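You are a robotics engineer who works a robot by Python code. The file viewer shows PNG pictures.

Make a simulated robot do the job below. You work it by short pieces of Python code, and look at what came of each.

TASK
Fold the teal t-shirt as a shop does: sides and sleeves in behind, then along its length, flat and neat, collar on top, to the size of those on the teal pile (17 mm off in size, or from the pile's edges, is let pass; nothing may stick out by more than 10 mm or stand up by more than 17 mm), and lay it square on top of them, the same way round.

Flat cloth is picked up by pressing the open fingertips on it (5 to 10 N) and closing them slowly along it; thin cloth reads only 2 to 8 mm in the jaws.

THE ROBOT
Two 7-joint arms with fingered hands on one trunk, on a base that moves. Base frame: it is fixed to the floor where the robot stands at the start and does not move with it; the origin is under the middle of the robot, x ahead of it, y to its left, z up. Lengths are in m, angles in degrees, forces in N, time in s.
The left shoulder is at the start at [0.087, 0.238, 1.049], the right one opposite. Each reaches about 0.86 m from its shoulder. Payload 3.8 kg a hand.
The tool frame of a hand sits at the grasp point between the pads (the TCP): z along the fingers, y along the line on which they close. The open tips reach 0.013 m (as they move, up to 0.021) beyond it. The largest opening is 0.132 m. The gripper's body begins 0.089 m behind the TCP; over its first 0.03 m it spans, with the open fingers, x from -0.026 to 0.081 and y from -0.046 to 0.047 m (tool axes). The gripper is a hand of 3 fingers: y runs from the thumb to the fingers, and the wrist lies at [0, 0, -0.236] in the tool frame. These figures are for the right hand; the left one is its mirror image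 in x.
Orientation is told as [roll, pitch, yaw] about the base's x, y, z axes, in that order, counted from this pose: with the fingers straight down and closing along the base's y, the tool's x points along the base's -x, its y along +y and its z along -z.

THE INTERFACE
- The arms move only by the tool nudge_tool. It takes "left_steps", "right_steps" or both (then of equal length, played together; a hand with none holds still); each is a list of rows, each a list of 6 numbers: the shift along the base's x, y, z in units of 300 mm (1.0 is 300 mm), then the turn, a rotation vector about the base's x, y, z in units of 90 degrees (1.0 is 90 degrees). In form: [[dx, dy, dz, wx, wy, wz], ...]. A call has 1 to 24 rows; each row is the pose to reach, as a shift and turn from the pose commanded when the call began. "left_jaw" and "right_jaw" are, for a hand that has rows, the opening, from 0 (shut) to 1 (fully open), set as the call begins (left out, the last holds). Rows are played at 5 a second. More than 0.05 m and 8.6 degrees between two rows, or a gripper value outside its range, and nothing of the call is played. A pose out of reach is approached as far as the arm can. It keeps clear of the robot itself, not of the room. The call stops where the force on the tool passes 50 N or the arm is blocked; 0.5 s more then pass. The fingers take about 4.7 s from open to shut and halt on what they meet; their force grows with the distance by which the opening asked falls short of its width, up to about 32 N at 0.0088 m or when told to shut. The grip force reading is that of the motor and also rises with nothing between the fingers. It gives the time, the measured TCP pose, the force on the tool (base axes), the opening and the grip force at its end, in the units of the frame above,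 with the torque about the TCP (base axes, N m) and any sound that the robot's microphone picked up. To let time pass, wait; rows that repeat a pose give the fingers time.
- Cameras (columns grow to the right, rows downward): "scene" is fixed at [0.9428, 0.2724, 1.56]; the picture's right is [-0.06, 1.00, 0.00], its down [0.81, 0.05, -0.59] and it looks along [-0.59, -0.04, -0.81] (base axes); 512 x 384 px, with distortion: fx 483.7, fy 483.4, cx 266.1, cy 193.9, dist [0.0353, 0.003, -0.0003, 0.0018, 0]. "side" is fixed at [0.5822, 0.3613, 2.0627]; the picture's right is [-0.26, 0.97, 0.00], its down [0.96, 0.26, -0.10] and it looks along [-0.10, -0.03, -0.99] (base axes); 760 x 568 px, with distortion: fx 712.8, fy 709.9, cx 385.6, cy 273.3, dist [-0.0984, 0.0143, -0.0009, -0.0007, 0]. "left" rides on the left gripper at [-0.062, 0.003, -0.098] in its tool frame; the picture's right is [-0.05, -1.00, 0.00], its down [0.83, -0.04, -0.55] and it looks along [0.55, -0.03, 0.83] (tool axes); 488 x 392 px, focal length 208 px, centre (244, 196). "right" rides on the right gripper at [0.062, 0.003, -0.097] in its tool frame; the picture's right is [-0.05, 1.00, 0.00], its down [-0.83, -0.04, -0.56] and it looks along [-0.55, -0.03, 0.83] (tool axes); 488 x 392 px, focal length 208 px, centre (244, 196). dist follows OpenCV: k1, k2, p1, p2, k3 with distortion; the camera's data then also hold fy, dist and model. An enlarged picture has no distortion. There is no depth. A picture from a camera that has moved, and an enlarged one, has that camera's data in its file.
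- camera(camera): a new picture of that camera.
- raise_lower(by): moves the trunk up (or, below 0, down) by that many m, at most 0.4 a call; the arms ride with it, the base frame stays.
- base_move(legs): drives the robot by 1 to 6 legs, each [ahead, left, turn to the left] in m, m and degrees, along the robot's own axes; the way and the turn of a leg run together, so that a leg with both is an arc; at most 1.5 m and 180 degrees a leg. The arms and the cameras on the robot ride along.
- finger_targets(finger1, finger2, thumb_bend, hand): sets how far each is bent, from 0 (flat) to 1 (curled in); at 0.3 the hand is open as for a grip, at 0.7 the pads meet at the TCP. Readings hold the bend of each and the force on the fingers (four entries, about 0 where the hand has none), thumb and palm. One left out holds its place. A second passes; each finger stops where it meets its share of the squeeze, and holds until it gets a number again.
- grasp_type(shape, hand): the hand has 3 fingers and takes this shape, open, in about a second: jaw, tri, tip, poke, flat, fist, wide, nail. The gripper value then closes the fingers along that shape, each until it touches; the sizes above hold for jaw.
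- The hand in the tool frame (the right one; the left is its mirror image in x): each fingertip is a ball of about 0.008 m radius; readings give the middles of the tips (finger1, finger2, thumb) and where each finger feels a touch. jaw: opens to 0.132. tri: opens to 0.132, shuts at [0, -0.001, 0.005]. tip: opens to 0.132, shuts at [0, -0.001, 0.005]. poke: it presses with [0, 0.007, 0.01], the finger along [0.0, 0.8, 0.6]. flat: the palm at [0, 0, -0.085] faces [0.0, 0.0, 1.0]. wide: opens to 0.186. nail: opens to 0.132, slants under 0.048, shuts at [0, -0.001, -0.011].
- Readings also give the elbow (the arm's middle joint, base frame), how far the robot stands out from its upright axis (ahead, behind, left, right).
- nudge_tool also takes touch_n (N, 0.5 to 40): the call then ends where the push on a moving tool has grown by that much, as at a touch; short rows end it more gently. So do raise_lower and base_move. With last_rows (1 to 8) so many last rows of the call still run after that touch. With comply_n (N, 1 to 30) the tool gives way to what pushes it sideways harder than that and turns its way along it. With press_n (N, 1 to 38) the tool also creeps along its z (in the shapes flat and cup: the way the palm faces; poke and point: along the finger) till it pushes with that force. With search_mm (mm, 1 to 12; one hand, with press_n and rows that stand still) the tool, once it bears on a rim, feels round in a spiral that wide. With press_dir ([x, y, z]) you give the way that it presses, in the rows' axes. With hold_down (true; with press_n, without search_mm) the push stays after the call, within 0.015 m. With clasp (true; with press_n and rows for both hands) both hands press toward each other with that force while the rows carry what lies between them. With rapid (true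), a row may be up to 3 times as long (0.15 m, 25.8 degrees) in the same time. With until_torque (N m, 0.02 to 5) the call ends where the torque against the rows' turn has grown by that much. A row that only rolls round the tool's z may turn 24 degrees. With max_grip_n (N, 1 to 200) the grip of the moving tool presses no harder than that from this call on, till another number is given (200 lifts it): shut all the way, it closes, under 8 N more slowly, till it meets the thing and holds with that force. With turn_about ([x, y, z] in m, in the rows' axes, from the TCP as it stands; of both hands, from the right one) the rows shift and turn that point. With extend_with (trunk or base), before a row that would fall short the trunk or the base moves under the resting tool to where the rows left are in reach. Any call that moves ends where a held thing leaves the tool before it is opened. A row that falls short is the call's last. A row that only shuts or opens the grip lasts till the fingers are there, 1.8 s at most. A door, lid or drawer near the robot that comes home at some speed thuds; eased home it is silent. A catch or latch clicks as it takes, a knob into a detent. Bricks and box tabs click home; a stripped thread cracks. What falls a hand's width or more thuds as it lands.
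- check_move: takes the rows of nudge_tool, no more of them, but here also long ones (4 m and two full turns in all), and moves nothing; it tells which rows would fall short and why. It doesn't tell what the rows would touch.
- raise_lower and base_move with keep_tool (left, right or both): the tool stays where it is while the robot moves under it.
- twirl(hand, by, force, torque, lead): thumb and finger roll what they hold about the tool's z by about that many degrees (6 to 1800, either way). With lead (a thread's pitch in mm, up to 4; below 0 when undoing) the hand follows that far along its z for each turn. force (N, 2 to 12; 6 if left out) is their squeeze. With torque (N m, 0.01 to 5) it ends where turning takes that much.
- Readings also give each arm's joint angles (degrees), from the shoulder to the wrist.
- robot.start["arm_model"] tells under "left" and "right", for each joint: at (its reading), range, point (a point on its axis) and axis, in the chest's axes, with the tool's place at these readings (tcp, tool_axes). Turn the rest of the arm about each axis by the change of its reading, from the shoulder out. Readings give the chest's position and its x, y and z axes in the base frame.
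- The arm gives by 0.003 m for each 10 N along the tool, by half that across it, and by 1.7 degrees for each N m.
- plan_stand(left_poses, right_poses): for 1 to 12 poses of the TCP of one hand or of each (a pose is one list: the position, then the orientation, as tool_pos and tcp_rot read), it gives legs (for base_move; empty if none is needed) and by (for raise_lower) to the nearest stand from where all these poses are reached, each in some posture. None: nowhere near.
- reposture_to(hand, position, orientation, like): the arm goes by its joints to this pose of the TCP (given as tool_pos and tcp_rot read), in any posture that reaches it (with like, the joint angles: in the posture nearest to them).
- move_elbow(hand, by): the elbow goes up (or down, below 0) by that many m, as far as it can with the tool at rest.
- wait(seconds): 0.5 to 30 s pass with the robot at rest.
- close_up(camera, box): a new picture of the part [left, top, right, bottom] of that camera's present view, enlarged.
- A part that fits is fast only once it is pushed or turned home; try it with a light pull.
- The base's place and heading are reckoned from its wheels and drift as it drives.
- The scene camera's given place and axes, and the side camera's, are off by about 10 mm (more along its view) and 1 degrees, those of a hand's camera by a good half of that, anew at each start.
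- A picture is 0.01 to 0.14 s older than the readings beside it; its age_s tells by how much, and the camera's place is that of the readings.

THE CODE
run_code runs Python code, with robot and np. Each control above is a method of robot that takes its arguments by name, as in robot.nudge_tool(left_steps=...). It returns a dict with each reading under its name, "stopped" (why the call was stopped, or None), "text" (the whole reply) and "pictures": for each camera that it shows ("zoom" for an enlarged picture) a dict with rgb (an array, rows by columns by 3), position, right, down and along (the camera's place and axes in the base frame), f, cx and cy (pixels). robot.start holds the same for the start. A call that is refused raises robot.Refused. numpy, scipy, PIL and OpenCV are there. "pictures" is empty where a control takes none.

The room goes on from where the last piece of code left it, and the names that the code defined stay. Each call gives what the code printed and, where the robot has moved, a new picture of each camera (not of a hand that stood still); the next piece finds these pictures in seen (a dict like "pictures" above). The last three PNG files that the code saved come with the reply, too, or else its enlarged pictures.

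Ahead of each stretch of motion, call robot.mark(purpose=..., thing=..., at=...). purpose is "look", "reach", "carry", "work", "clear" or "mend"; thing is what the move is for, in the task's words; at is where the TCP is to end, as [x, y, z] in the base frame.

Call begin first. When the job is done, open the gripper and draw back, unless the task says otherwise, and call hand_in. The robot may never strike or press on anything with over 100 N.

Request:
begin()

```text
The code runs in /workdir/runs/start0.
time_s: 0.0
left_tool_pos: [0.2958, 0.4489, 1.0752]
left_tcp_rot: [0.0, 0.0, 0.0]
left_ft_force: [0.0, 0.0, 0.0]
left_ft_torque: [0.0, 0.0, 0.0]
left_grip_width: 0.1319
left_gripper_force: 0.0
left_shape: jaw
left_bend: [0.3, 0.3, 0.3]
left_finger forces: [0.0, 0.0, 0.1, 0.0, 0.0, 0.1]
left_fingertips: [[-0.0121, 0.0741, 0.0047], [0.0121, 0.0739, 0.0047], [-0.0006, -0.0749, 0.004]]
left_joint angles: [74.5, 146.8, -34.9, 112.1, -43.6, 94.9, -83.1]
left_elbow: [0.0008, 0.464, 1.2649]
right_tool_pos: [0.3721, 0.0306, 1.0367]
right_tcp_rot: [-0.6, 0.2, -0.1]
right_ft_force: [0.0, 0.0, 0.0]
right_ft_torque: [0.0, 0.0, 0.0]
right_grip_width: 0.1319
right_gripper_force: 0.1
right_shape: jaw
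right_bend: [0.3, 0.3, 0.3]
right_finger forces: [0.0, 0.0, 0.0, 0.1, 0.1, 0.0]
right_fingertips: [[0.0115, 0.0741, 0.0053], [-0.0125, 0.0732, 0.0045], [-0.0002, -0.0755, 0.0034]]
right_joint angles: [126.8, 32.2, -48.5, 101.4, 107.8, -115.7, 13.8]
right_elbow: [0.408, -0.2318, 1.1381]
trunk travel left (down, up): [-0.356, 0.125]
robot x, y, heading: [0.001, -0.0001, -0.0]
stands out: [0.47, 0.28, 0.54, 0.31]
chest position: [0.0453, -0.0001, 1.0553]
chest axes: [[0.8786, 0.0, -0.4776], [0.0, 1.0, 0.0], [0.4776, 0.0, 0.8786]]
at 0 s; pictures: scene, right, left, side
```

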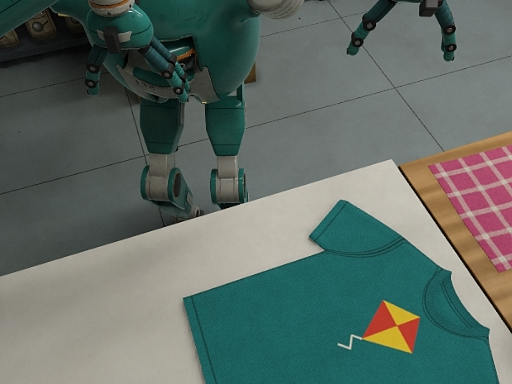

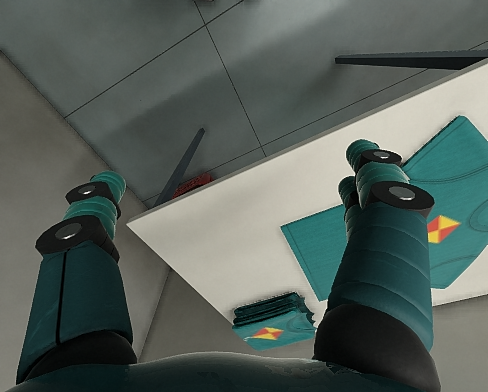

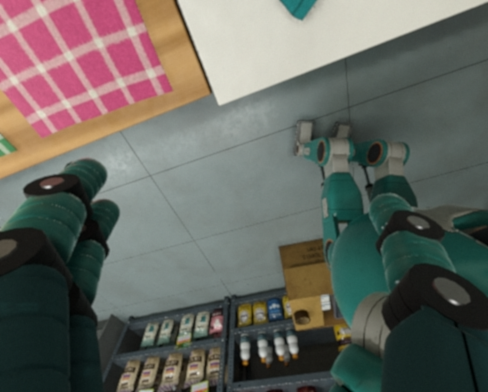

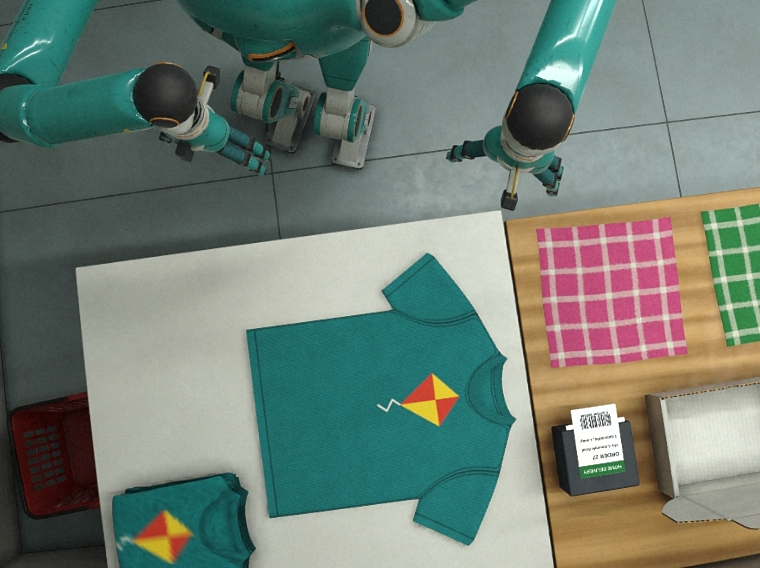

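```python
import numpy as np, cv2
from PIL import Image
print(robot.start.keys())
for k,v in robot.start['pictures'].items():
    print(k,{a:(b if a!='rgb' else b.shape) for a,b in v.items()})
print(robot.start['arm_model'])
z1=robot.close_up(camera='side',box=[90,440,290,568])
z2=robot.close_up(camera='side',box=[230,230,550,560])
z3=robot.close_up(camera='right',box=[210,270,340,370])
for i,z in enumerate([z1,z2,z3]):
    p=z['pictures']['zoom']; print({a:(b if a!='rgb' else b.shape) for a,b in p.items()})
    Image.fromarray(p['rgb']).save(f'z{i}.png')
```

```text
dict_keys(['stopped', 'text', 'time_s', 'left_tool_pos', 'left_tcp_rot', 'left_ft_force', 'left_ft_torque', 'left_grip_width', 'left_gripper_force', 'left_shape', 'left_bend', 'left_finger forces', 'left_fingertips', 'left_joint angles', 'left_elbow', 'right_tool_pos', 'right_tcp_rot', 'right_ft_force', 'right_ft_torque', 'right_grip_width', 'right_gripper_force', 'right_shape', 'right_bend', 'right_finger forces', 'right_fingertips', 'right_joint angles', 'right_elbow', 'trunk travel left (down, up)', 'robot x, y, heading', 'stands out', 'chest position', 'chest axes', 'pictures', 'arm_model'])
scene {'position': array([0.9428, 0.2724, 1.56  ]), 'right': array([-0.0598,  0.9982,  0.    ]), 'down': array([ 0.8078,  0.0484, -0.5875]), 'along': array([-0.5864, -0.0351, -0.8092]), 'f': 483.7, 'cx': 266.1, 'cy': 193.9, 'fy': 483.4, 'dist': array([ 0.0353,  0.003 , -0.0003,  0.0018,  0.    ]), 'model': 'radial', 'age_s': 0.121, 'rgb': (384, 512, 3)}
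right {'position': array([0.3103, 0.0355, 1.1348]), 'right': array([ 0.0541,  0.9985, -0.01  ]), 'down': array([ 0.8325, -0.0396,  0.5526]), 'along': array([ 0.5514, -0.0382, -0.8334]), 'f': 207.7, 'cx': 244.0, 'cy': 196.0, 'age_s': 0.134, 'rgb': (392, 488, 3)}
left {'position': array([0.358 , 0.4508, 1.1727]), 'right': array([ 5.220e-02, -9.986e-01,  5.000e-04]), 'down': array([-0.8305, -0.0432,  0.5554]), 'along': array([-0.5546, -0.0293, -0.8316]), 'f': 207.7, 'cx': 244.0, 'cy': 196.0, 'age_s': 0.116, 'rgb': (392, 488, 3)}
side {'position': array([0.5822, 0.3613, 2.0627]), 'right': array([-0.2592,  0.9658,  0.    ]), 'down': array([ 0.9608,  0.2579, -0.1017]), 'along': array([-0.0982, -0.0264, -0.9948]), 'f': 712.8, 'cx': 385.6, 'cy': 273.3, 'fy': 709.9, 'dist': array([-0.0984,  0.0143, -0.0009, -0.0007,  0.    ]), 'model': 'radial', 'age_s': 0.11, 'rgb': (568, 760, 3)}
{'left': {'at': [74.47, 146.77, -34.89, 112.12, -43.56, 94.89, -83.06], 'range': [[-66.0, 170.0], [-23.0, 147.0], [-147.0, 147.0], [2.0, 144.0], [-164.0, 164.0], [-115.0, 115.0], [-172.0, 172.0]], 'point': [[0.02, 0.1739, 0.0], [0.0397, 0.2385, 0.0143], [-0.0197, 0.3048, 0.0521], [-0.1392, 0.464, 0.1624], [-0.07, 0.4731, 0.2336], [0.0976, 0.4488, 0.3445], [0.1239, 0.4488, 0.2962]], 'axis': [[0.0, -0.9553, -0.2955], [0.2677, -0.2847, 0.9205], [0.6139, -0.6859, -0.3907], [0.456, 0.7122, -0.5337], [-0.8281, 0.1199, -0.5476], [0.1057, 0.9927, 0.0574], [-0.478, 0.0001, 0.8784]], 'slides': [False, False, False, False, False, False, False], 'tcp': [0.2106, 0.4488, 0.1369], 'tool_axes': [[-0.8784, -0.0005, -0.478], [-0.0004, 1.0, -0.0004], [0.478, -0.0001, -0.8784]]}, 'right': {'at': [126.77, 32.19, -48.5, 101.36, 107.82, -115.66, 13.77], 'range': [[-66.0, 170.0], [-23.0, 147.0], [-147.0, 147.0], [2.0, 144.0],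 [-164.0, 164.0], [-115.0, 115.0], [-172.0, 172.0]], 'point': [[0.02, -0.1739, 0.0], [0.0363, -0.2333, 0.0311], [0.1112, -0.2407, 0.092], [0.2787, -0.2318, 0.2458], [0.2627, -0.1451, 0.2924], [0.184, 0.033, 0.3475], [0.2101, 0.0324, 0.2991]], 'axis': [[0.0, -0.9553, 0.2955], [0.5985, -0.2367, -0.7653], [0.7738, -0.0765, 0.6288], [-0.5857, -0.4645, 0.6642], [-0.3889, 0.8801, 0.2724], [0.8562, 0.2362, 0.4595], [0.4749, -0.0097, -0.88]], 'slides': [False, False, False, False, False, False, False], 'tcp': [0.2962, 0.0307, 0.1395], 'tool_axes': [[-0.88, 0.0019, -0.4749], [0.0063, 1.0, -0.0076], [0.4749, -0.0097, -0.88]]}}
{'position': array([0.5822, 0.3613, 2.0627]), 'right': array([-0.2592,  0.9658,  0.    ]), 'down': array([ 0.9608,  0.2579, -0.1017]), 'along': array([-0.0982, -0.0264, -0.9948]), 'f': 2583.3, 'cx': 1108.8, 'cy': -560.0, 'age_s': 0.11, 'rgb': (568, 760, 3)}
{'position': array([0.5822, 0.3613, 2.0627]), 'right': array([-0.2592,  0.9658,  0.    ]), 'down': array([ 0.9608,  0.2579, -0.1017]), 'along': array([-0.0982, -0.0264, -0.9948]), 'f': 1197.2, 'cx': 372.0, 'cy': 73.3, 'age_s': 0.11, 'rgb': (568, 760, 3)}
{'position': array([0.3103, 0.0355, 1.1348]), 'right': array([ 0.0541,  0.9985, -0.01  ]), 'down': array([ 0.8325, -0.0396,  0.5526]), 'along': array([ 0.5514, -0.0382, -0.8334]), 'f': 779.5, 'cx': 127.6, 'cy': -269.5, 'age_s': 0.134, 'rgb': (392, 488, 3)}
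at 0 s; pictures: z0.png, z1.png, z2.png
```

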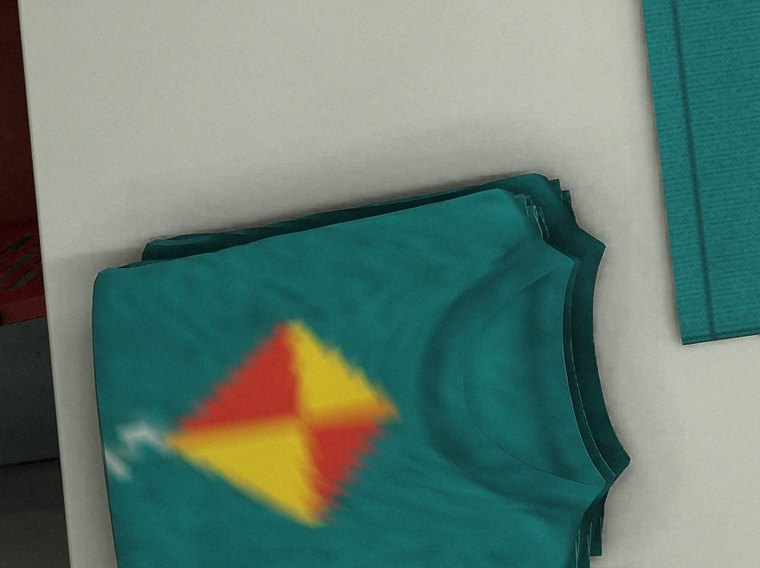

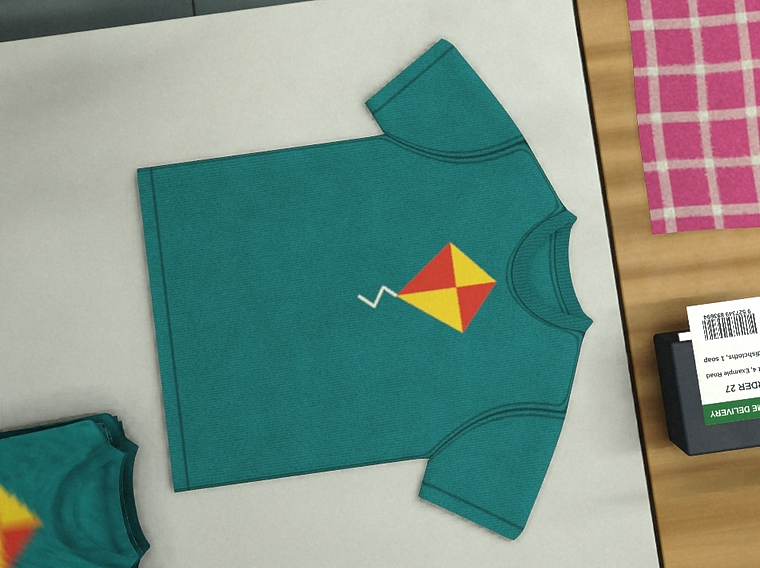

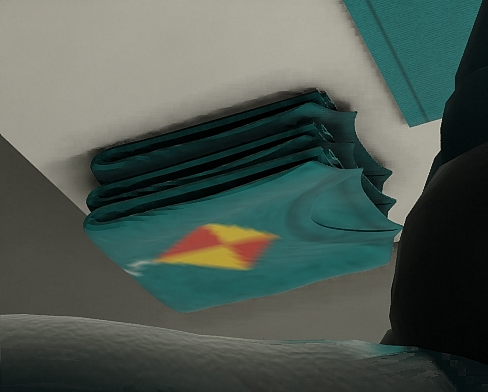

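```python
def ray(p,uv):
    uv=np.array(uv,float).reshape(-1,2)
    fy=p.get('fy',p['f'])
    if 'dist' in p and p['dist'] is not None:
        K=np.array([[p['f'],0,p['cx']],[0,fy,p['cy']],[0,0,1]])
        n=cv2.undistortPoints(uv.reshape(-1,1,2),K,np.array(p['dist'],float)).reshape(-1,2)
    else:
        n=np.stack([(uv[:,0]-p['cx'])/p['f'],(uv[:,1]-p['cy'])/fy],1)
    d=n[:,:1]*p['right']+n[:,1:]*p['down']+p['along']
    return np.array(p['position']),d/np.linalg.norm(d,axis=1,keepdims=True)
def onz(p,uv,z):
    o,d=ray(p,uv); t=(z-o[2])/d[:,2]; return o+d*t[:,None]
def proj(p,X):
    X=np.array(X,float).reshape(-1,3)-p['position']
    c=np.stack([X@p['right'],X@p['down'],X@p['along']],1)
    fy=p.get('fy',p['f'])
    K=np.array([[p['f'],0,p['cx']],[0,fy,p['cy']],[0,0,1]])
    d=np.array(p['dist'],float) if 'dist' in p else np.zeros(5)
    return cv2.projectPoints(c,np.zeros(3),np.zeros(3),K,d)[0].reshape(-1,2)
def tri(obs):
    A=np.zeros((3,3));b=np.zeros(3);L=[]
    for p,uv in obs:
        o,d=ray(p,uv);d=d[0];M=np.eye(3)-np.outer(d,d);A+=M;b+=M@o;L.append((M,o))
    X=np.linalg.solve(A,b)
    return X,[round(float(np.linalg.norm(M@(X-o))),4) for M,o in L]
np.set_printoptions(precision=4,suppress=True,linewidth=160)
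P0=robot.start['pictures']
for k in P0:
    im=Image.fromarray(P0[k]['rgb']); im.save(f'start_{k}.png')
Z1=z1['pictures']['zoom'];Z2=z2['pictures']['zoom'];Z3=z3['pictures']['zoom']
ZS=robot.close_up(camera='scene',box=[170,140,512,384])['pictures']['zoom']
ZR=robot.close_up(camera='right',box=[260,100,488,320])['pictures']['zoom']
ZL=robot.close_up(camera='left',box=[150,0,350,150])['pictures']['zoom']
for n,p in [('zs',ZS),('zr',ZR),('zl',ZL)]:
    Image.fromarray(p['rgb']).resize((p['rgb'].shape[1]*2,p['rgb'].shape[0]*2),Image.BICUBIC).save(n+'.png')
```

```text
at 0 s; pictures: zs.png, zr.png, zl.png
```

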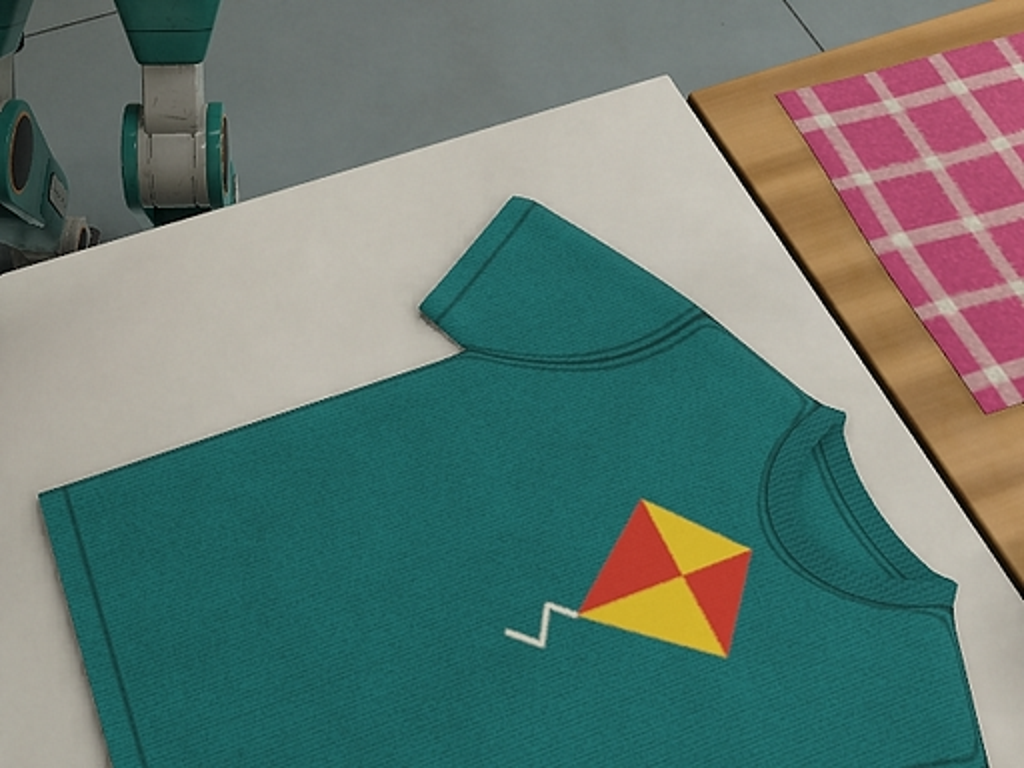

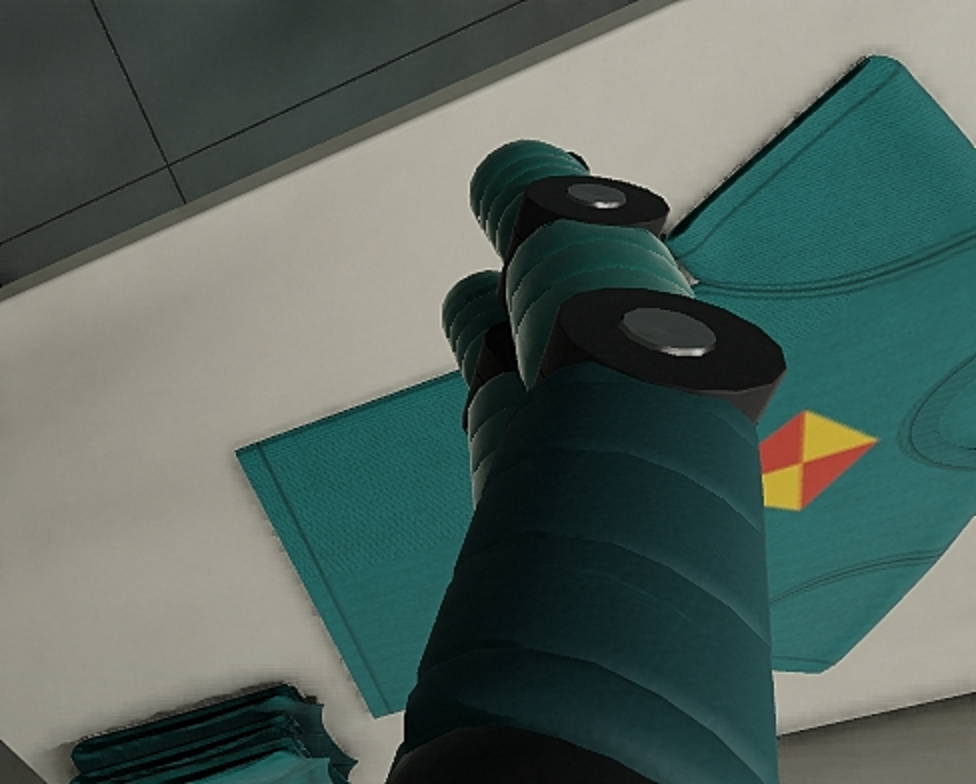

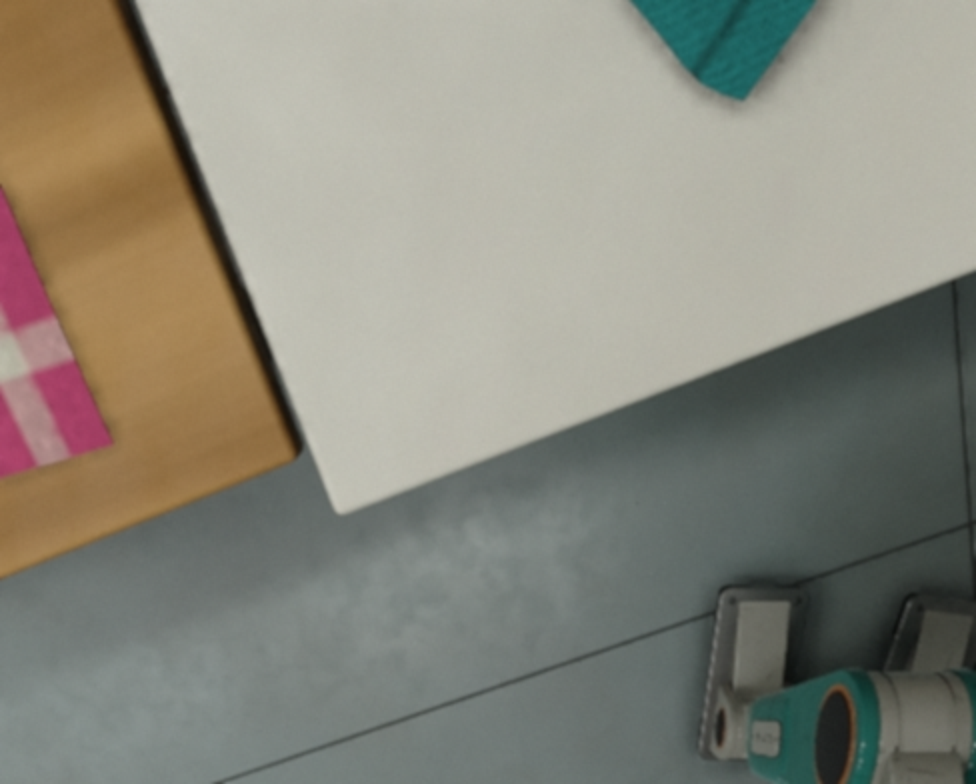

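```python
h=lambda a,b:((a-0.5)/2,(b-0.5)/2)
pts={
 'tablecorner':[(P0['side'],(500.5,210.5)),(ZS,h(667,75)),(ZL,h(340,515))],
 'sleevetip':[(Z2,(442,39)),(ZS,h(514,196)),(ZL,h(744,100)),(ZR,h(869,56))],
 'hemnear':[(Z2,(137,169)),(ZS,h(38,494)),(ZR,h(235,451))],
 'hemfar':[(Z2,(174.5,491.5)),(ZR,h(374,718))],
 'kitetop':[(Z2,(496,281.5)),(ZS,h(751,550)),(ZR,h(879,440))],
 'kiteL':[(Z2,(450,242)),(ZS,h(642,499)),(ZR,h(806,410))],
 'kiteR':[(Z2,(463,332.5)),(ZS,h(727,658)),(ZR,h(801,511))],
 'kitebot':[(Z2,(397,295.5)),(ZS,h(579,614))],
 'armpit':[(Z2,(384,134)),(ZS,h(464,349)),(ZR,h(697,283))],
 'collarN':[(Z2,(577,218)),(ZS,h(845,412))],
 'collarF':[(Z2,(592.5,322)),(ZS,h(957,585))],
 'tablecornerR':[(P0['side'],(76,268)),(P0['right'],(126,223))],
 'pilekitetop':[(Z1,(399,416)),(Z3,(279,236))],
 'pilekitebot':[(Z1,(165,441)),(Z3,(155,261))],
 'pilecollarN':[(Z1,(575,261)),(Z3,(362,169))],
 'pilecollarF':[(Z1,(606,486)),(Z3,(401,231))],
}
for k,o in pts.items(): print(k,*tri(o))
```

```text
tablecorner [0.2912 0.4915 0.8015] [0.0071, 0.003, 0.0041]
sleevetip [0.4015 0.3784 0.7918] [0.012, 0.0102, 0.0083, 0.0127]
hemnear [0.6175 0.1061 0.792 ] [0.0078, 0.0068, 0.0124]
hemfar [0.9344 0.2343 0.7814] [0.0087, 0.0087]
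kitetop [0.632  0.5034 0.7872] [0.0078, 0.0119, 0.0137]
kiteL [0.605  0.4461 0.788 ] [0.0077, 0.0111, 0.0132]
kiteR [0.6921 0.483  0.7878] [0.0079, 0.0114, 0.0137]
kitebot [0.673  0.4091 0.8165] [0.0035, 0.0035]
armpit [0.5137 0.3485 0.7873] [0.0085, 0.0101, 0.013]
collarN [0.5474 0.5674 0.8149] [0.0051, 0.0051]
collarF [0.6459 0.609  0.8153] [0.0046, 0.0046]
tablecornerR [ 0.591  -0.2269  0.7978] [0.0085, 0.0085]
pilekitetop [0.9821 0.1231 0.841 ] [0.0085, 0.0085]
pilekitebot [1.0188 0.0238 0.8427] [0.0077, 0.0077]
pilecollarN [0.8976 0.1804 0.8335] [0.009, 0.009]
pilecollarF [0.9907 0.2218 0.8345] [0.0097, 0.0097]
at 0 s; pictures: none, as the robot has not moved
```

```python
def zoom(cam,box,name=None,scale=1):
    p=robot.close_up(camera=cam,box=[int(round(b)) for b in box])['pictures']['zoom']
    if name:
        im=Image.fromarray(p['rgb'])
        if scale!=1: im=im.resize((im.width*scale,im.height*scale),Image.BICUBIC)
        im.save(name+'.png')
    return p
a=zoom('right',[400,105,488,175],'a',2)
b=zoom('right',[225,285,325,360],'b',2)
c=zoom('scene',[400,250,512,350],'c',2)
```

```text
at 0 s; pictures: a.png, b.png, c.png
```

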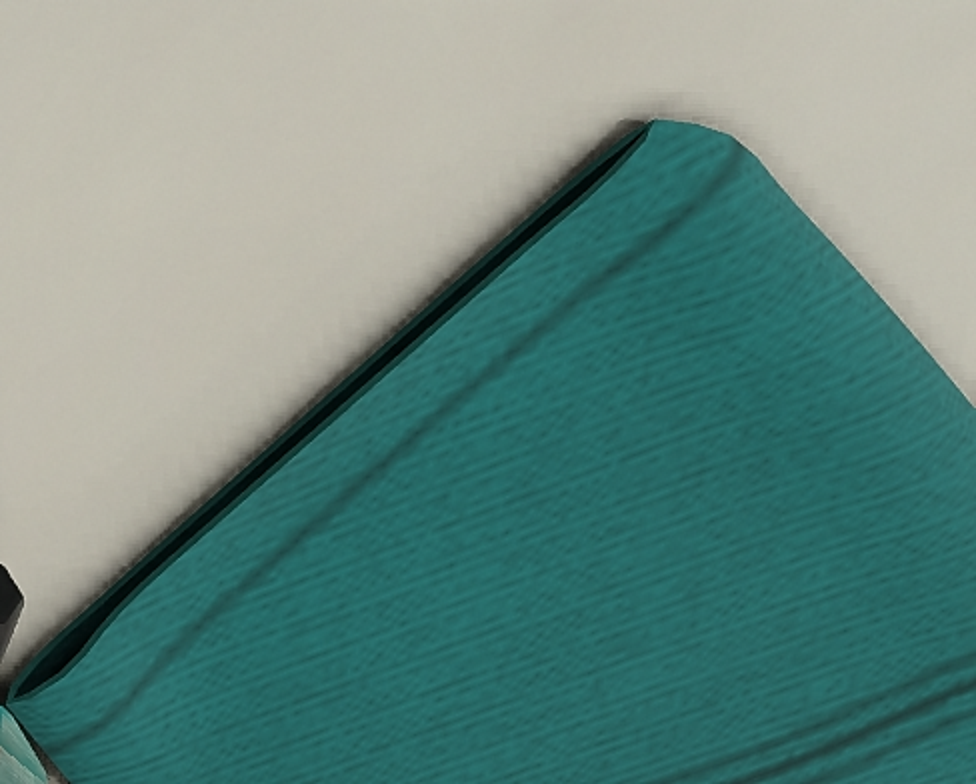

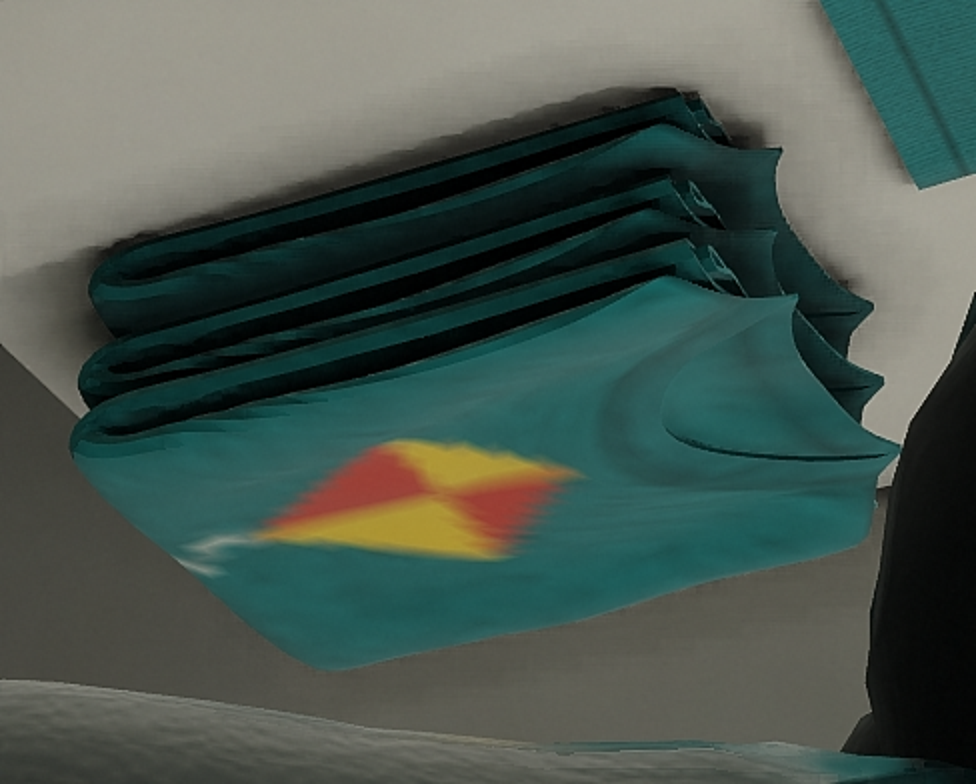

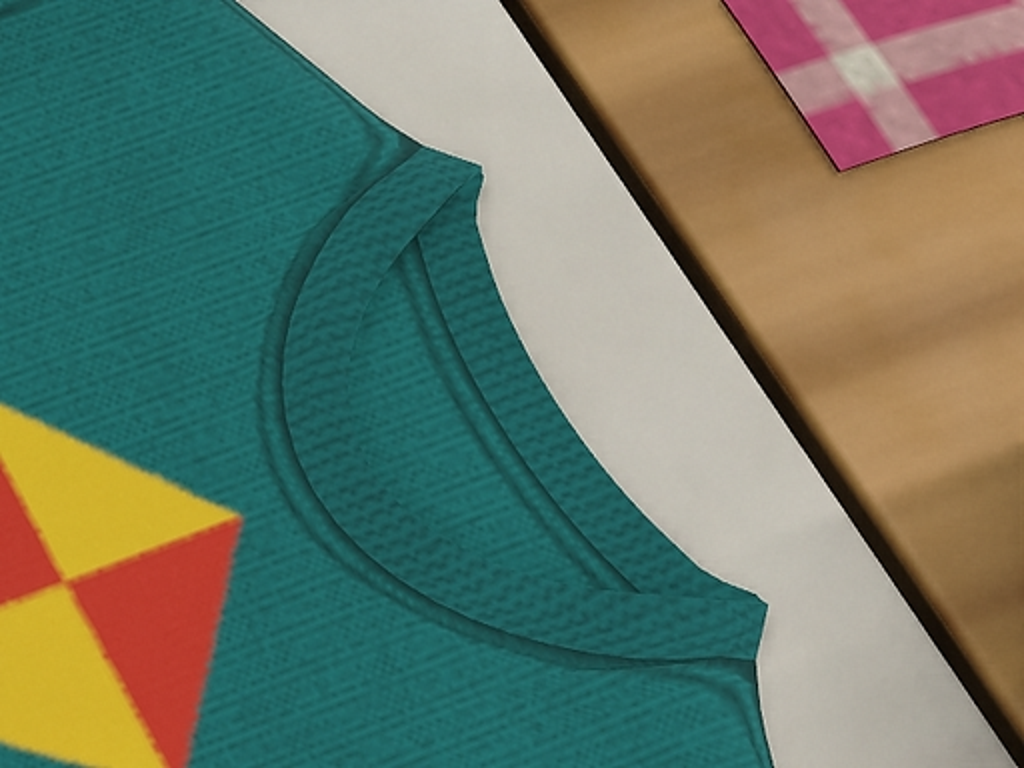

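```python
from PIL import ImageDraw
def mosaic(items,name,cols=3,S=380):
    # items: (cam,u,v,half)
    out=Image.new('RGB',(cols*S,((len(items)-1)//cols+1)*S)); Ps=[]
    for i,(cam,u,v,hw) in enumerate(items):
        p=zoom(cam,[u-hw,v-hw,u+hw,v+hw]); H,W=p['rgb'].shape[:2]
        x0=(W-S)//2;y0=(H-S)//2
        q=dict(p); q['rgb']=p['rgb'][y0:y0+S,x0:x0+S]; ox,oy=(i%cols)*S,(i//cols)*S
        q['cx']=p['cx']-x0+ox; q['cy']=p['cy']-y0+oy
        out.paste(Image.fromarray(q['rgb']),(ox,oy)); Ps.append(q)
    out.save(name+'.png'); return Ps
M1=mosaic([('scene',395,88,45),('scene',138,158,45),('side',666,122,60),('side',272,172,60),('left',348,107,45),('left',122,131,45),('right',207,46,45),('right',262,148,45),('right',126,223,45)],'m1')
M2=mosaic([('side',76,268,50),('side',500,210,50),('side',540,228,50),('side',552,367,50),('scene',429,166,40),('left',172,91,40),('scene',498,272,13),('side',670,217,50),('left',43,137,40)],'m2')
```

```text
at 0 s; pictures: m1.png, m2.png
```

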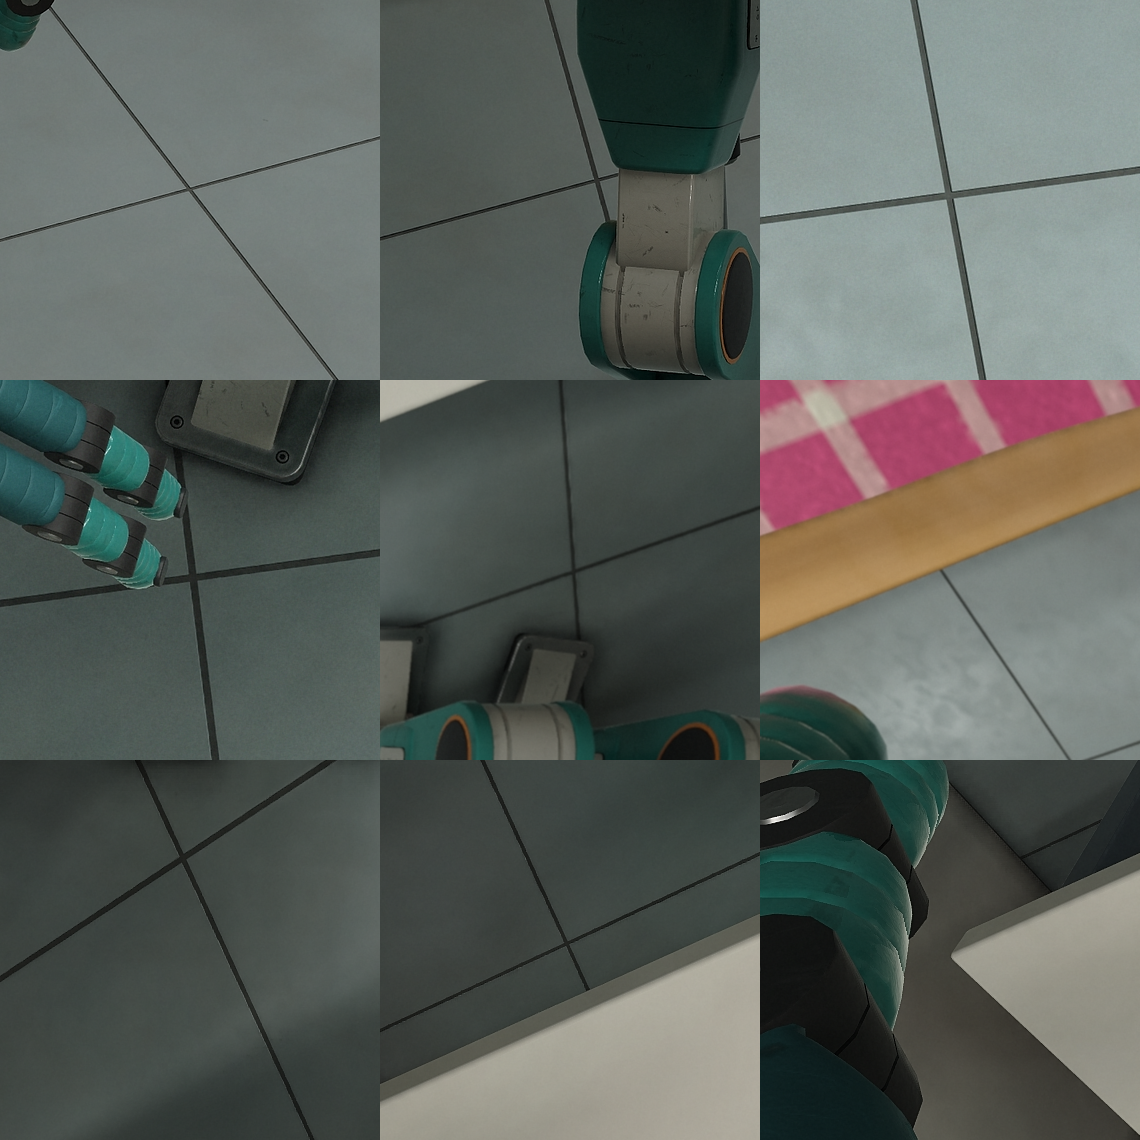

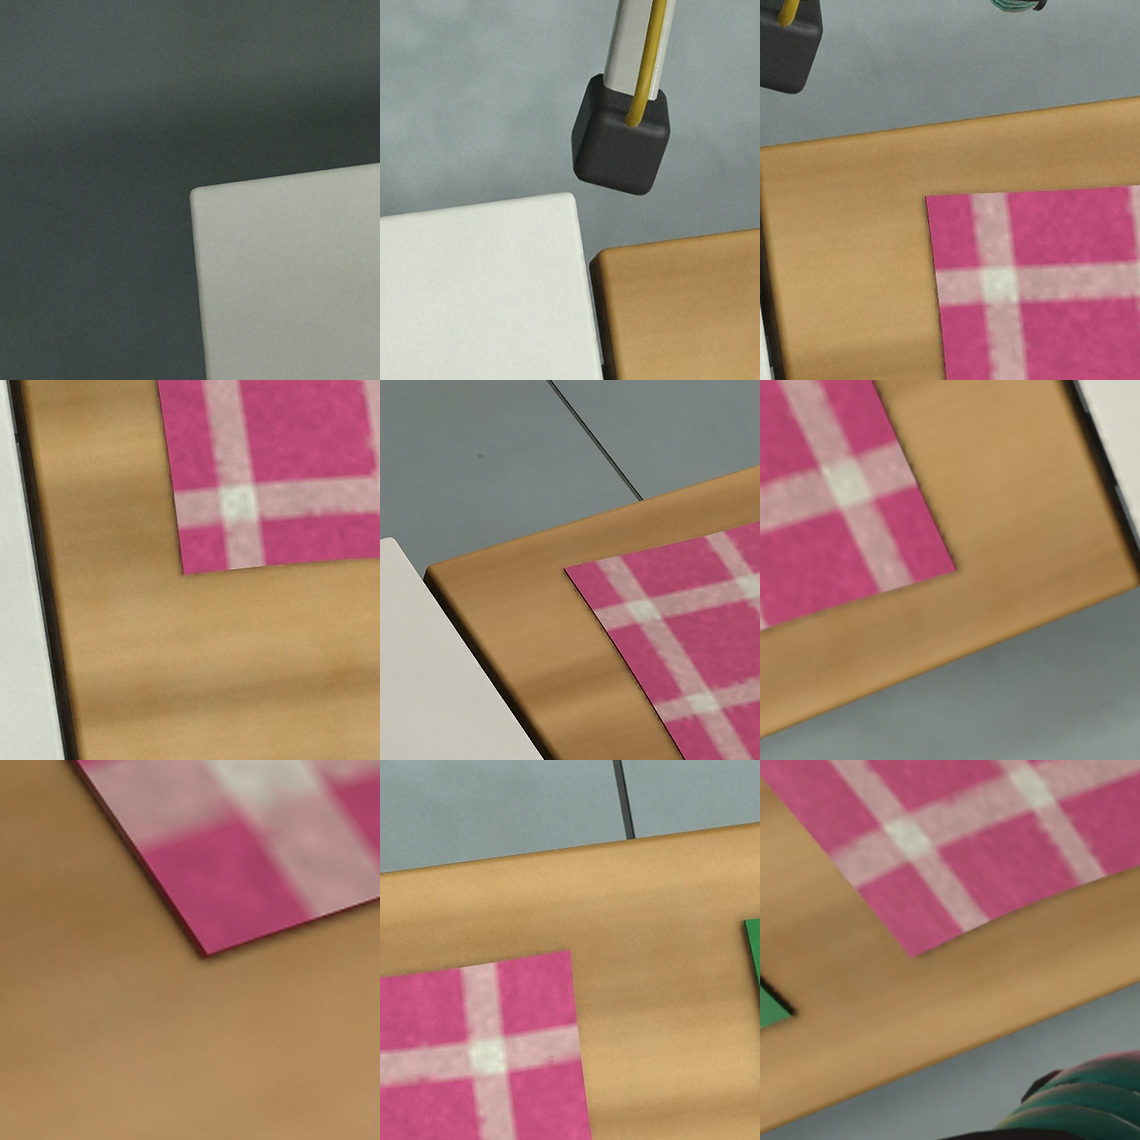

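```python
from scipy.optimize import least_squares
from scipy.spatial.transform import Rotation as Rot
for i,(m,uv) in enumerate([(M1[0],(190,189)),(M1[1],(598,179)),(M1[2],(950,196)),(M1[3],(194,578)),(M1[4],(575,572)),(M1[6],(183,858)),(M1[7],(567,943))]):
    print(i,onz(m,uv,0))
def cname(p):
    for k in P0:
        if np.allclose(p['position'],P0[k]['position'],atol=1e-3): return k
OBS={k:[(cname(p),p,uv) for p,uv in o] for k,o in pts.items()}
OBS['tablecornerR']=[('side',M2[0],(190,187)),('right',M1[8],(951,957))]
OBS['tablecorner'][0]=('side',M2[1],(574,191))
OBS['pink1']=[('side',M2[2],(926,197)),('scene',M2[4],(564,569)),('left',M2[5],(957,570))]
OBS['pink2']=[('side',M2[3],(183,574)),('scene',M2[6],(207,955))]
OBS['pink3']=[('side',M2[7],(570,950)),('left',M2[8],(913,957))]
OBS['fl1']=[('scene',M1[0],(190,189)),('side',M1[2],(950,196))]
OBS['fl2']=[('side',M1[3],(194,578)),('left',M1[4],(575,572)),('right',M1[6],(183,858))]
def corr(p,c):
    q=dict(p); R=Rot.from_rotvec(c[3:]).as_matrix()
    q['position']=np.array(p['position'])+c[:3]
    for k in ('right','down','along'): q[k]=R@np.array(p[k])
    return q
cams=['scene','side','left','right']; names=list(OBS)
X0=np.array([tri([(p,uv) for _,p,uv in OBS[n]])[0] for n in names])
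onplane={'tablecorner':0,'tablecornerR':0,'sleevetip':.002,'hemnear':.002,'hemfar':.002,'kitetop':.004,'kiteL':.004,'kiteR':.004,'kitebot':.004,'armpit':.002,'collarN':.002,'collarF':.002}
def res(x):
    C=dict(zip(cams,x[:24].reshape(4,6))); zt=x[24]; X=x[25:].reshape(-1,3); r=[]
    for n,Xn in zip(names,X):
        for c,p,uv in OBS[n]:
            o,d=ray(corr(p,C[c]),uv); v=Xn-o; v/=np.linalg.norm(v)
            r+=list((v-d[0])/(0.0008 if c in('side','scene') else 0.0015)/(2 if n.startswith('pilek') else 1))
        if n in onplane: r.append((Xn[2]-zt-onplane[n])/0.0015)
        if n.startswith('fl'): r.append(Xn[2]/0.001)
    for c in cams:
        s=(0.009,0.012) if c in('side','scene') else (0.005,0.008)
        r+=list(C[c][:3]/s[0])+list(C[c][3:]/s[1])
    return np.array(r)
sol=least_squares(res,np.r_[np.zeros(24),0.795,X0.ravel()])
CC=dict(zip(cams,sol.x[:24].reshape(4,6))); ZT=sol.x[24]; XP=dict(zip(names,sol.x[25:].reshape(-1,3)))
print(sol.cost,ZT,np.sqrt(np.linalg.inv(sol.jac.T@sol.jac)[24,24]))
for c in cams: print(c,CC[c][:3],np.degrees(CC[c][3:]))
for n in names: print(n,XP[n])
```

```text
0 [[-0.8406  0.773   0.    ]]
1 [[-0.3574 -0.3191  0.    ]]
2 [[-0.2891  1.0125  0.    ]]
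3 [[ 0.1767 -0.0948  0.    ]]
4 [[ 0.1668 -0.1163  0.    ]]
5 [[ 0.1828 -0.1331  0.    ]]
6 [[0.7296 0.0995 0.    ]]
2666.9297353626125 0.782922321836933 0.004355543049010157
scene [-0.1913 -0.1683  0.0316] [ 10.98   -13.0783  -3.369 ]
side [ 0.0877  0.0634 -0.0155] [-2.4143  4.2736  2.2619]
left [ 0.0118  0.0256 -0.023 ] [-1.5124  2.6288  1.6508]
right [0.0202 0.0067 0.0133] [0.4982 3.0314 2.6588]
tablecorner [0.2853 0.5024 0.7728]
sleevetip [0.399  0.3912 0.7827]
hemnear [0.6139 0.1157 0.7925]
hemfar [0.9206 0.264  0.7765]
kitetop [0.619  0.5205 0.7852]
kiteL [0.5934 0.459  0.7855]
kiteR [0.6792 0.5013 0.7838]
kitebot [0.6602 0.4194 0.7837]
armpit [0.5083 0.3571 0.7847]
collarN [0.5337 0.5861 0.7915]
collarF [0.6333 0.6348 0.7977]
tablecornerR [ 0.6133 -0.2204  0.7866]
pilekitetop [0.983  0.1576 0.8213]
pilekitebot [1.0253 0.0599 0.8196]
pilecollarN [0.8961 0.2107 0.8188]
pilecollarF [0.9847 0.2561 0.8163]
pink1 [0.2979 0.5786 0.7678]
pink2 [0.5381 0.6518 0.8381]
pink3 [0.2096 0.7968 0.803 ]
fl1 [-0.4285  0.9381 -0.0002]
fl2 [ 0.1369 -0.1345  0.0004]
at 0 s; pictures: none, as the robot has not moved
```

```python
del OBS['fl1'],OBS['fl2']
FL=[('scene',M1[0],(190,189),(-1,2)),('scene',M1[1],(598,179),(-1,0)),('side',M1[2],(950,196),(0,2)),('side',M1[3],(194,578),(0,0)),('left',M1[4],(575,572),(0,0)),('right',M1[6],(183,858),(0,0)),('right',M1[7],(567,943),(1,0))]
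names=list(OBS)
X0=np.array([tri([(p,uv) for _,p,uv in OBS[n]])[0] for n in names])
def res(x):
    C=dict(zip(cams,x[:24].reshape(4,6))); zt=x[24]; gx,gy,ga,gp=x[25:29]; X=x[29:].reshape(-1,3); r=[]
    def add(c,p,uv,Xn,k=1):
        o,d=ray(corr(p,C[c]),uv); v=Xn-o; v/=np.linalg.norm(v)
        r.extend((v-d[0])/(0.0008 if c in('side','scene') else 0.0015)/k)
    for n,Xn in zip(names,X):
        for c,p,uv in OBS[n]: add(c,p,uv,Xn,2 if n.startswith('pilek') else 1)
        if n in onplane: r.append((Xn[2]-zt-onplane[n])/0.0015)
    for c,p,uv,(i,j) in FL:
        add(c,p,uv,np.array([gx+gp*(i*np.cos(ga)-j*np.sin(ga)),gy+gp*(i*np.sin(ga)+j*np.cos(ga)),0]))
    for c in cams:
        s=(0.009,0.012) if c in('side','scene') else (0.005,0.008)
        r+=list(C[c][:3]/s[0])+list(C[c][3:]/s[1])
    return np.array(r)
sol=least_squares(res,np.r_[np.zeros(24),0.795,0.175,-0.115,0.39,0.6,X0.ravel()])
CC=dict(zip(cams,sol.x[:24].reshape(4,6))); ZT=sol.x[24]; XP=dict(zip(names,sol.x[29:].reshape(-1,3)))
print(sol.cost,ZT,np.sqrt(np.linalg.inv(sol.jac.T@sol.jac)[24,24]),sol.x[25:29],np.degrees(sol.x[27]))
for c in cams: print(c,CC[c][:3],np.degrees(CC[c][3:]))
for n in names: print(n,XP[n])
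```

```text
19.805887599463503 0.8023335612518383 0.003480094103675961 [ 0.1773 -0.1095  0.3985  0.6001] 22.831087938354266
scene [0.0097 0.0021 0.0058] [-0.891   0.2503 -0.3453]
side [-0.0027 -0.0118  0.0002] [-0.0655 -0.0874  0.0729]
left [-0.0013 -0.0016 -0.0143] [ 0.0786 -0.2688  0.3431]
right [-0.0009  0.0046  0.0118] [ 0.9778  0.144  -0.1409]
tablecorner [0.2922 0.4848 0.8012]
sleevetip [0.4027 0.3759 0.8051]
hemnear [0.6188 0.1034 0.8044]
hemfar [0.924  0.2316 0.8039]
kitetop [0.6334 0.4954 0.8058]
kiteL [0.6065 0.4393 0.806 ]
kiteR [0.6929 0.4754 0.8059]
kitebot [0.6738 0.4002 0.8066]
armpit [0.5155 0.343  0.8048]
collarN [0.5475 0.5604 0.805 ]
collarF [0.6475 0.6023 0.8045]
tablecornerR [ 0.5938 -0.2299  0.8027]
pilekitetop [0.9737 0.1219 0.8585]
pilekitebot [1.0119 0.0236 0.8574]
pilecollarN [0.889  0.1784 0.8531]
pilecollarF [0.9804 0.2191 0.8545]
pink1 [0.309  0.5553 0.8024]
pink2 [0.5442 0.6411 0.8034]
pink3 [0.2233 0.7868 0.8086]
at 0 s; pictures: none, as the robot has not moved
```

```python
TH=np.radians(22.87); EA=np.array([np.cos(TH),np.sin(TH),0]); EB=np.array([-np.sin(TH),np.cos(TH),0]); EZ=np.array([0,0,1.])
O=XP['tablecornerR'].copy(); O[2]=0
def T2W(a,b=None,z=None):
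    v=np.array(a,float) if b is None else np.array([a,b,z],float)
    return O+v[...,:1]*EA+v[...,1:2]*EB+v[...,2:3]*EZ
def W2T(X):
    X=np.array(X,float)-O; return np.stack([X@EA,X@EB,X[...,2]],-1)
for n in names: print(n,W2T(XP[n]))
def topview(p,z,name,ar=(-0.05,0.75),br=(-0.05,0.85),s=1200,grid=0.05,marks=()):
    A,B=np.meshgrid(np.arange(ar[0],ar[1],1/s),np.arange(br[0],br[1],1/s),indexing='ij')
    X=T2W(np.stack([A,B,np.full_like(A,z)],-1).reshape(-1,3))
    D=X-p['position']; zc=D@p['along']; x=(D@p['right'])/zc; y=(D@p['down'])/zc
    if 'dist' in p:
        k1,k2,p1,p2,k3=p['dist']; r2=x*x+y*y; f=1+k1*r2+k2*r2*r2
        x,y=x*f+2*p1*x*y+p2*(r2+2*x*x),y*f+p1*(r2+2*y*y)+2*p2*x*y
    u=x*p['f']+p['cx']; v=y*p.get('fy',p['f'])+p['cy']; u[zc<0.01]=-9
    im=cv2.remap(p['rgb'],u.reshape(A.shape).astype('f4'),v.reshape(A.shape).astype('f4'),cv2.INTER_CUBIC)
    raw=im.copy()
    if grid:
        ov=im.copy()
        for a in np.arange(np.ceil(ar[0]/grid)*grid,ar[1],grid):
            yy=int(round((a-ar[0])*s)); cv2.line(ov,(0,yy),(im.shape[1],yy),(255,255,0),1); cv2.putText(im,f'{a:.2f}',(2,yy-2),0,0.4,(255,0,0),1); cv2.putText(ov,f'{a:.2f}',(2,yy-2),0,0.4,(255,0,0),1)
        for b in np.arange(np.ceil(br[0]/grid)*grid,br[1],grid):
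            xx=int(round((b-br[0])*s)); cv2.line(ov,(xx,0),(xx,im.shape[0]),(255,255,0),1); cv2.putText(im,f'{b:.2f}',(xx+2,12),0,0.4,(255,0,0),1); cv2.putText(ov,f'{b:.2f}',(xx+2,12),0,0.4,(255,0,0),1)
        im=cv2.addWeighted(im,0.7,ov,0.3,0)
    for a,b in marks: cv2.circle(im,(int(round((b-br[0])*s)),int(round((a-ar[0])*s))),4,(255,0,255),-1)
    if name: Image.fromarray(im).save(name+'.png')
    return raw
_=topview(corr(P0['side'],CC['side']),0.804,'top')
_=topview(corr(Z1,CC['side']),0.856,'pile_side',ar=(0.35,0.7),br=(-0.03,0.35),s=2000,grid=0.02)
_=topview(corr(b,CC['right']),0.856,'pile_right',ar=(0.35,0.7),br=(-0.03,0.35),s=2000,grid=0.02)
```

```text
tablecorner [-0.0002  0.7758  0.8012]
sleevetip [0.0594 0.6325 0.8051]
hemnear [0.1525 0.2974 0.8044]
hemfar [0.4836 0.2969 0.8039]
kitetop [0.3184 0.6529 0.8058]
kiteL [0.2718 0.6116 0.806 ]
kiteR [0.3654 0.6114 0.8059]
kitebot [0.3186 0.5495 0.8066]
armpit [0.1505 0.5583 0.8048]
collarN [0.2644 0.7461 0.805 ]
collarF [0.3729 0.7459 0.8045]
tablecornerR [0.     0.     0.8027]
pilekitetop [0.4867 0.1765 0.8585]
pilekitebot [0.4837 0.0711 0.8574]
pilecollarN [0.4307 0.2615 0.8531]
pilecollarF [0.5307 0.2635 0.8545]
pink1 [0.0427 0.8341 0.8024]
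pink2 [0.2928 0.8218 0.8034]
pink3 [0.0537 1.0808 0.8086]
at 0 s; pictures: top.png, pile_side.png, pile_right.png
```

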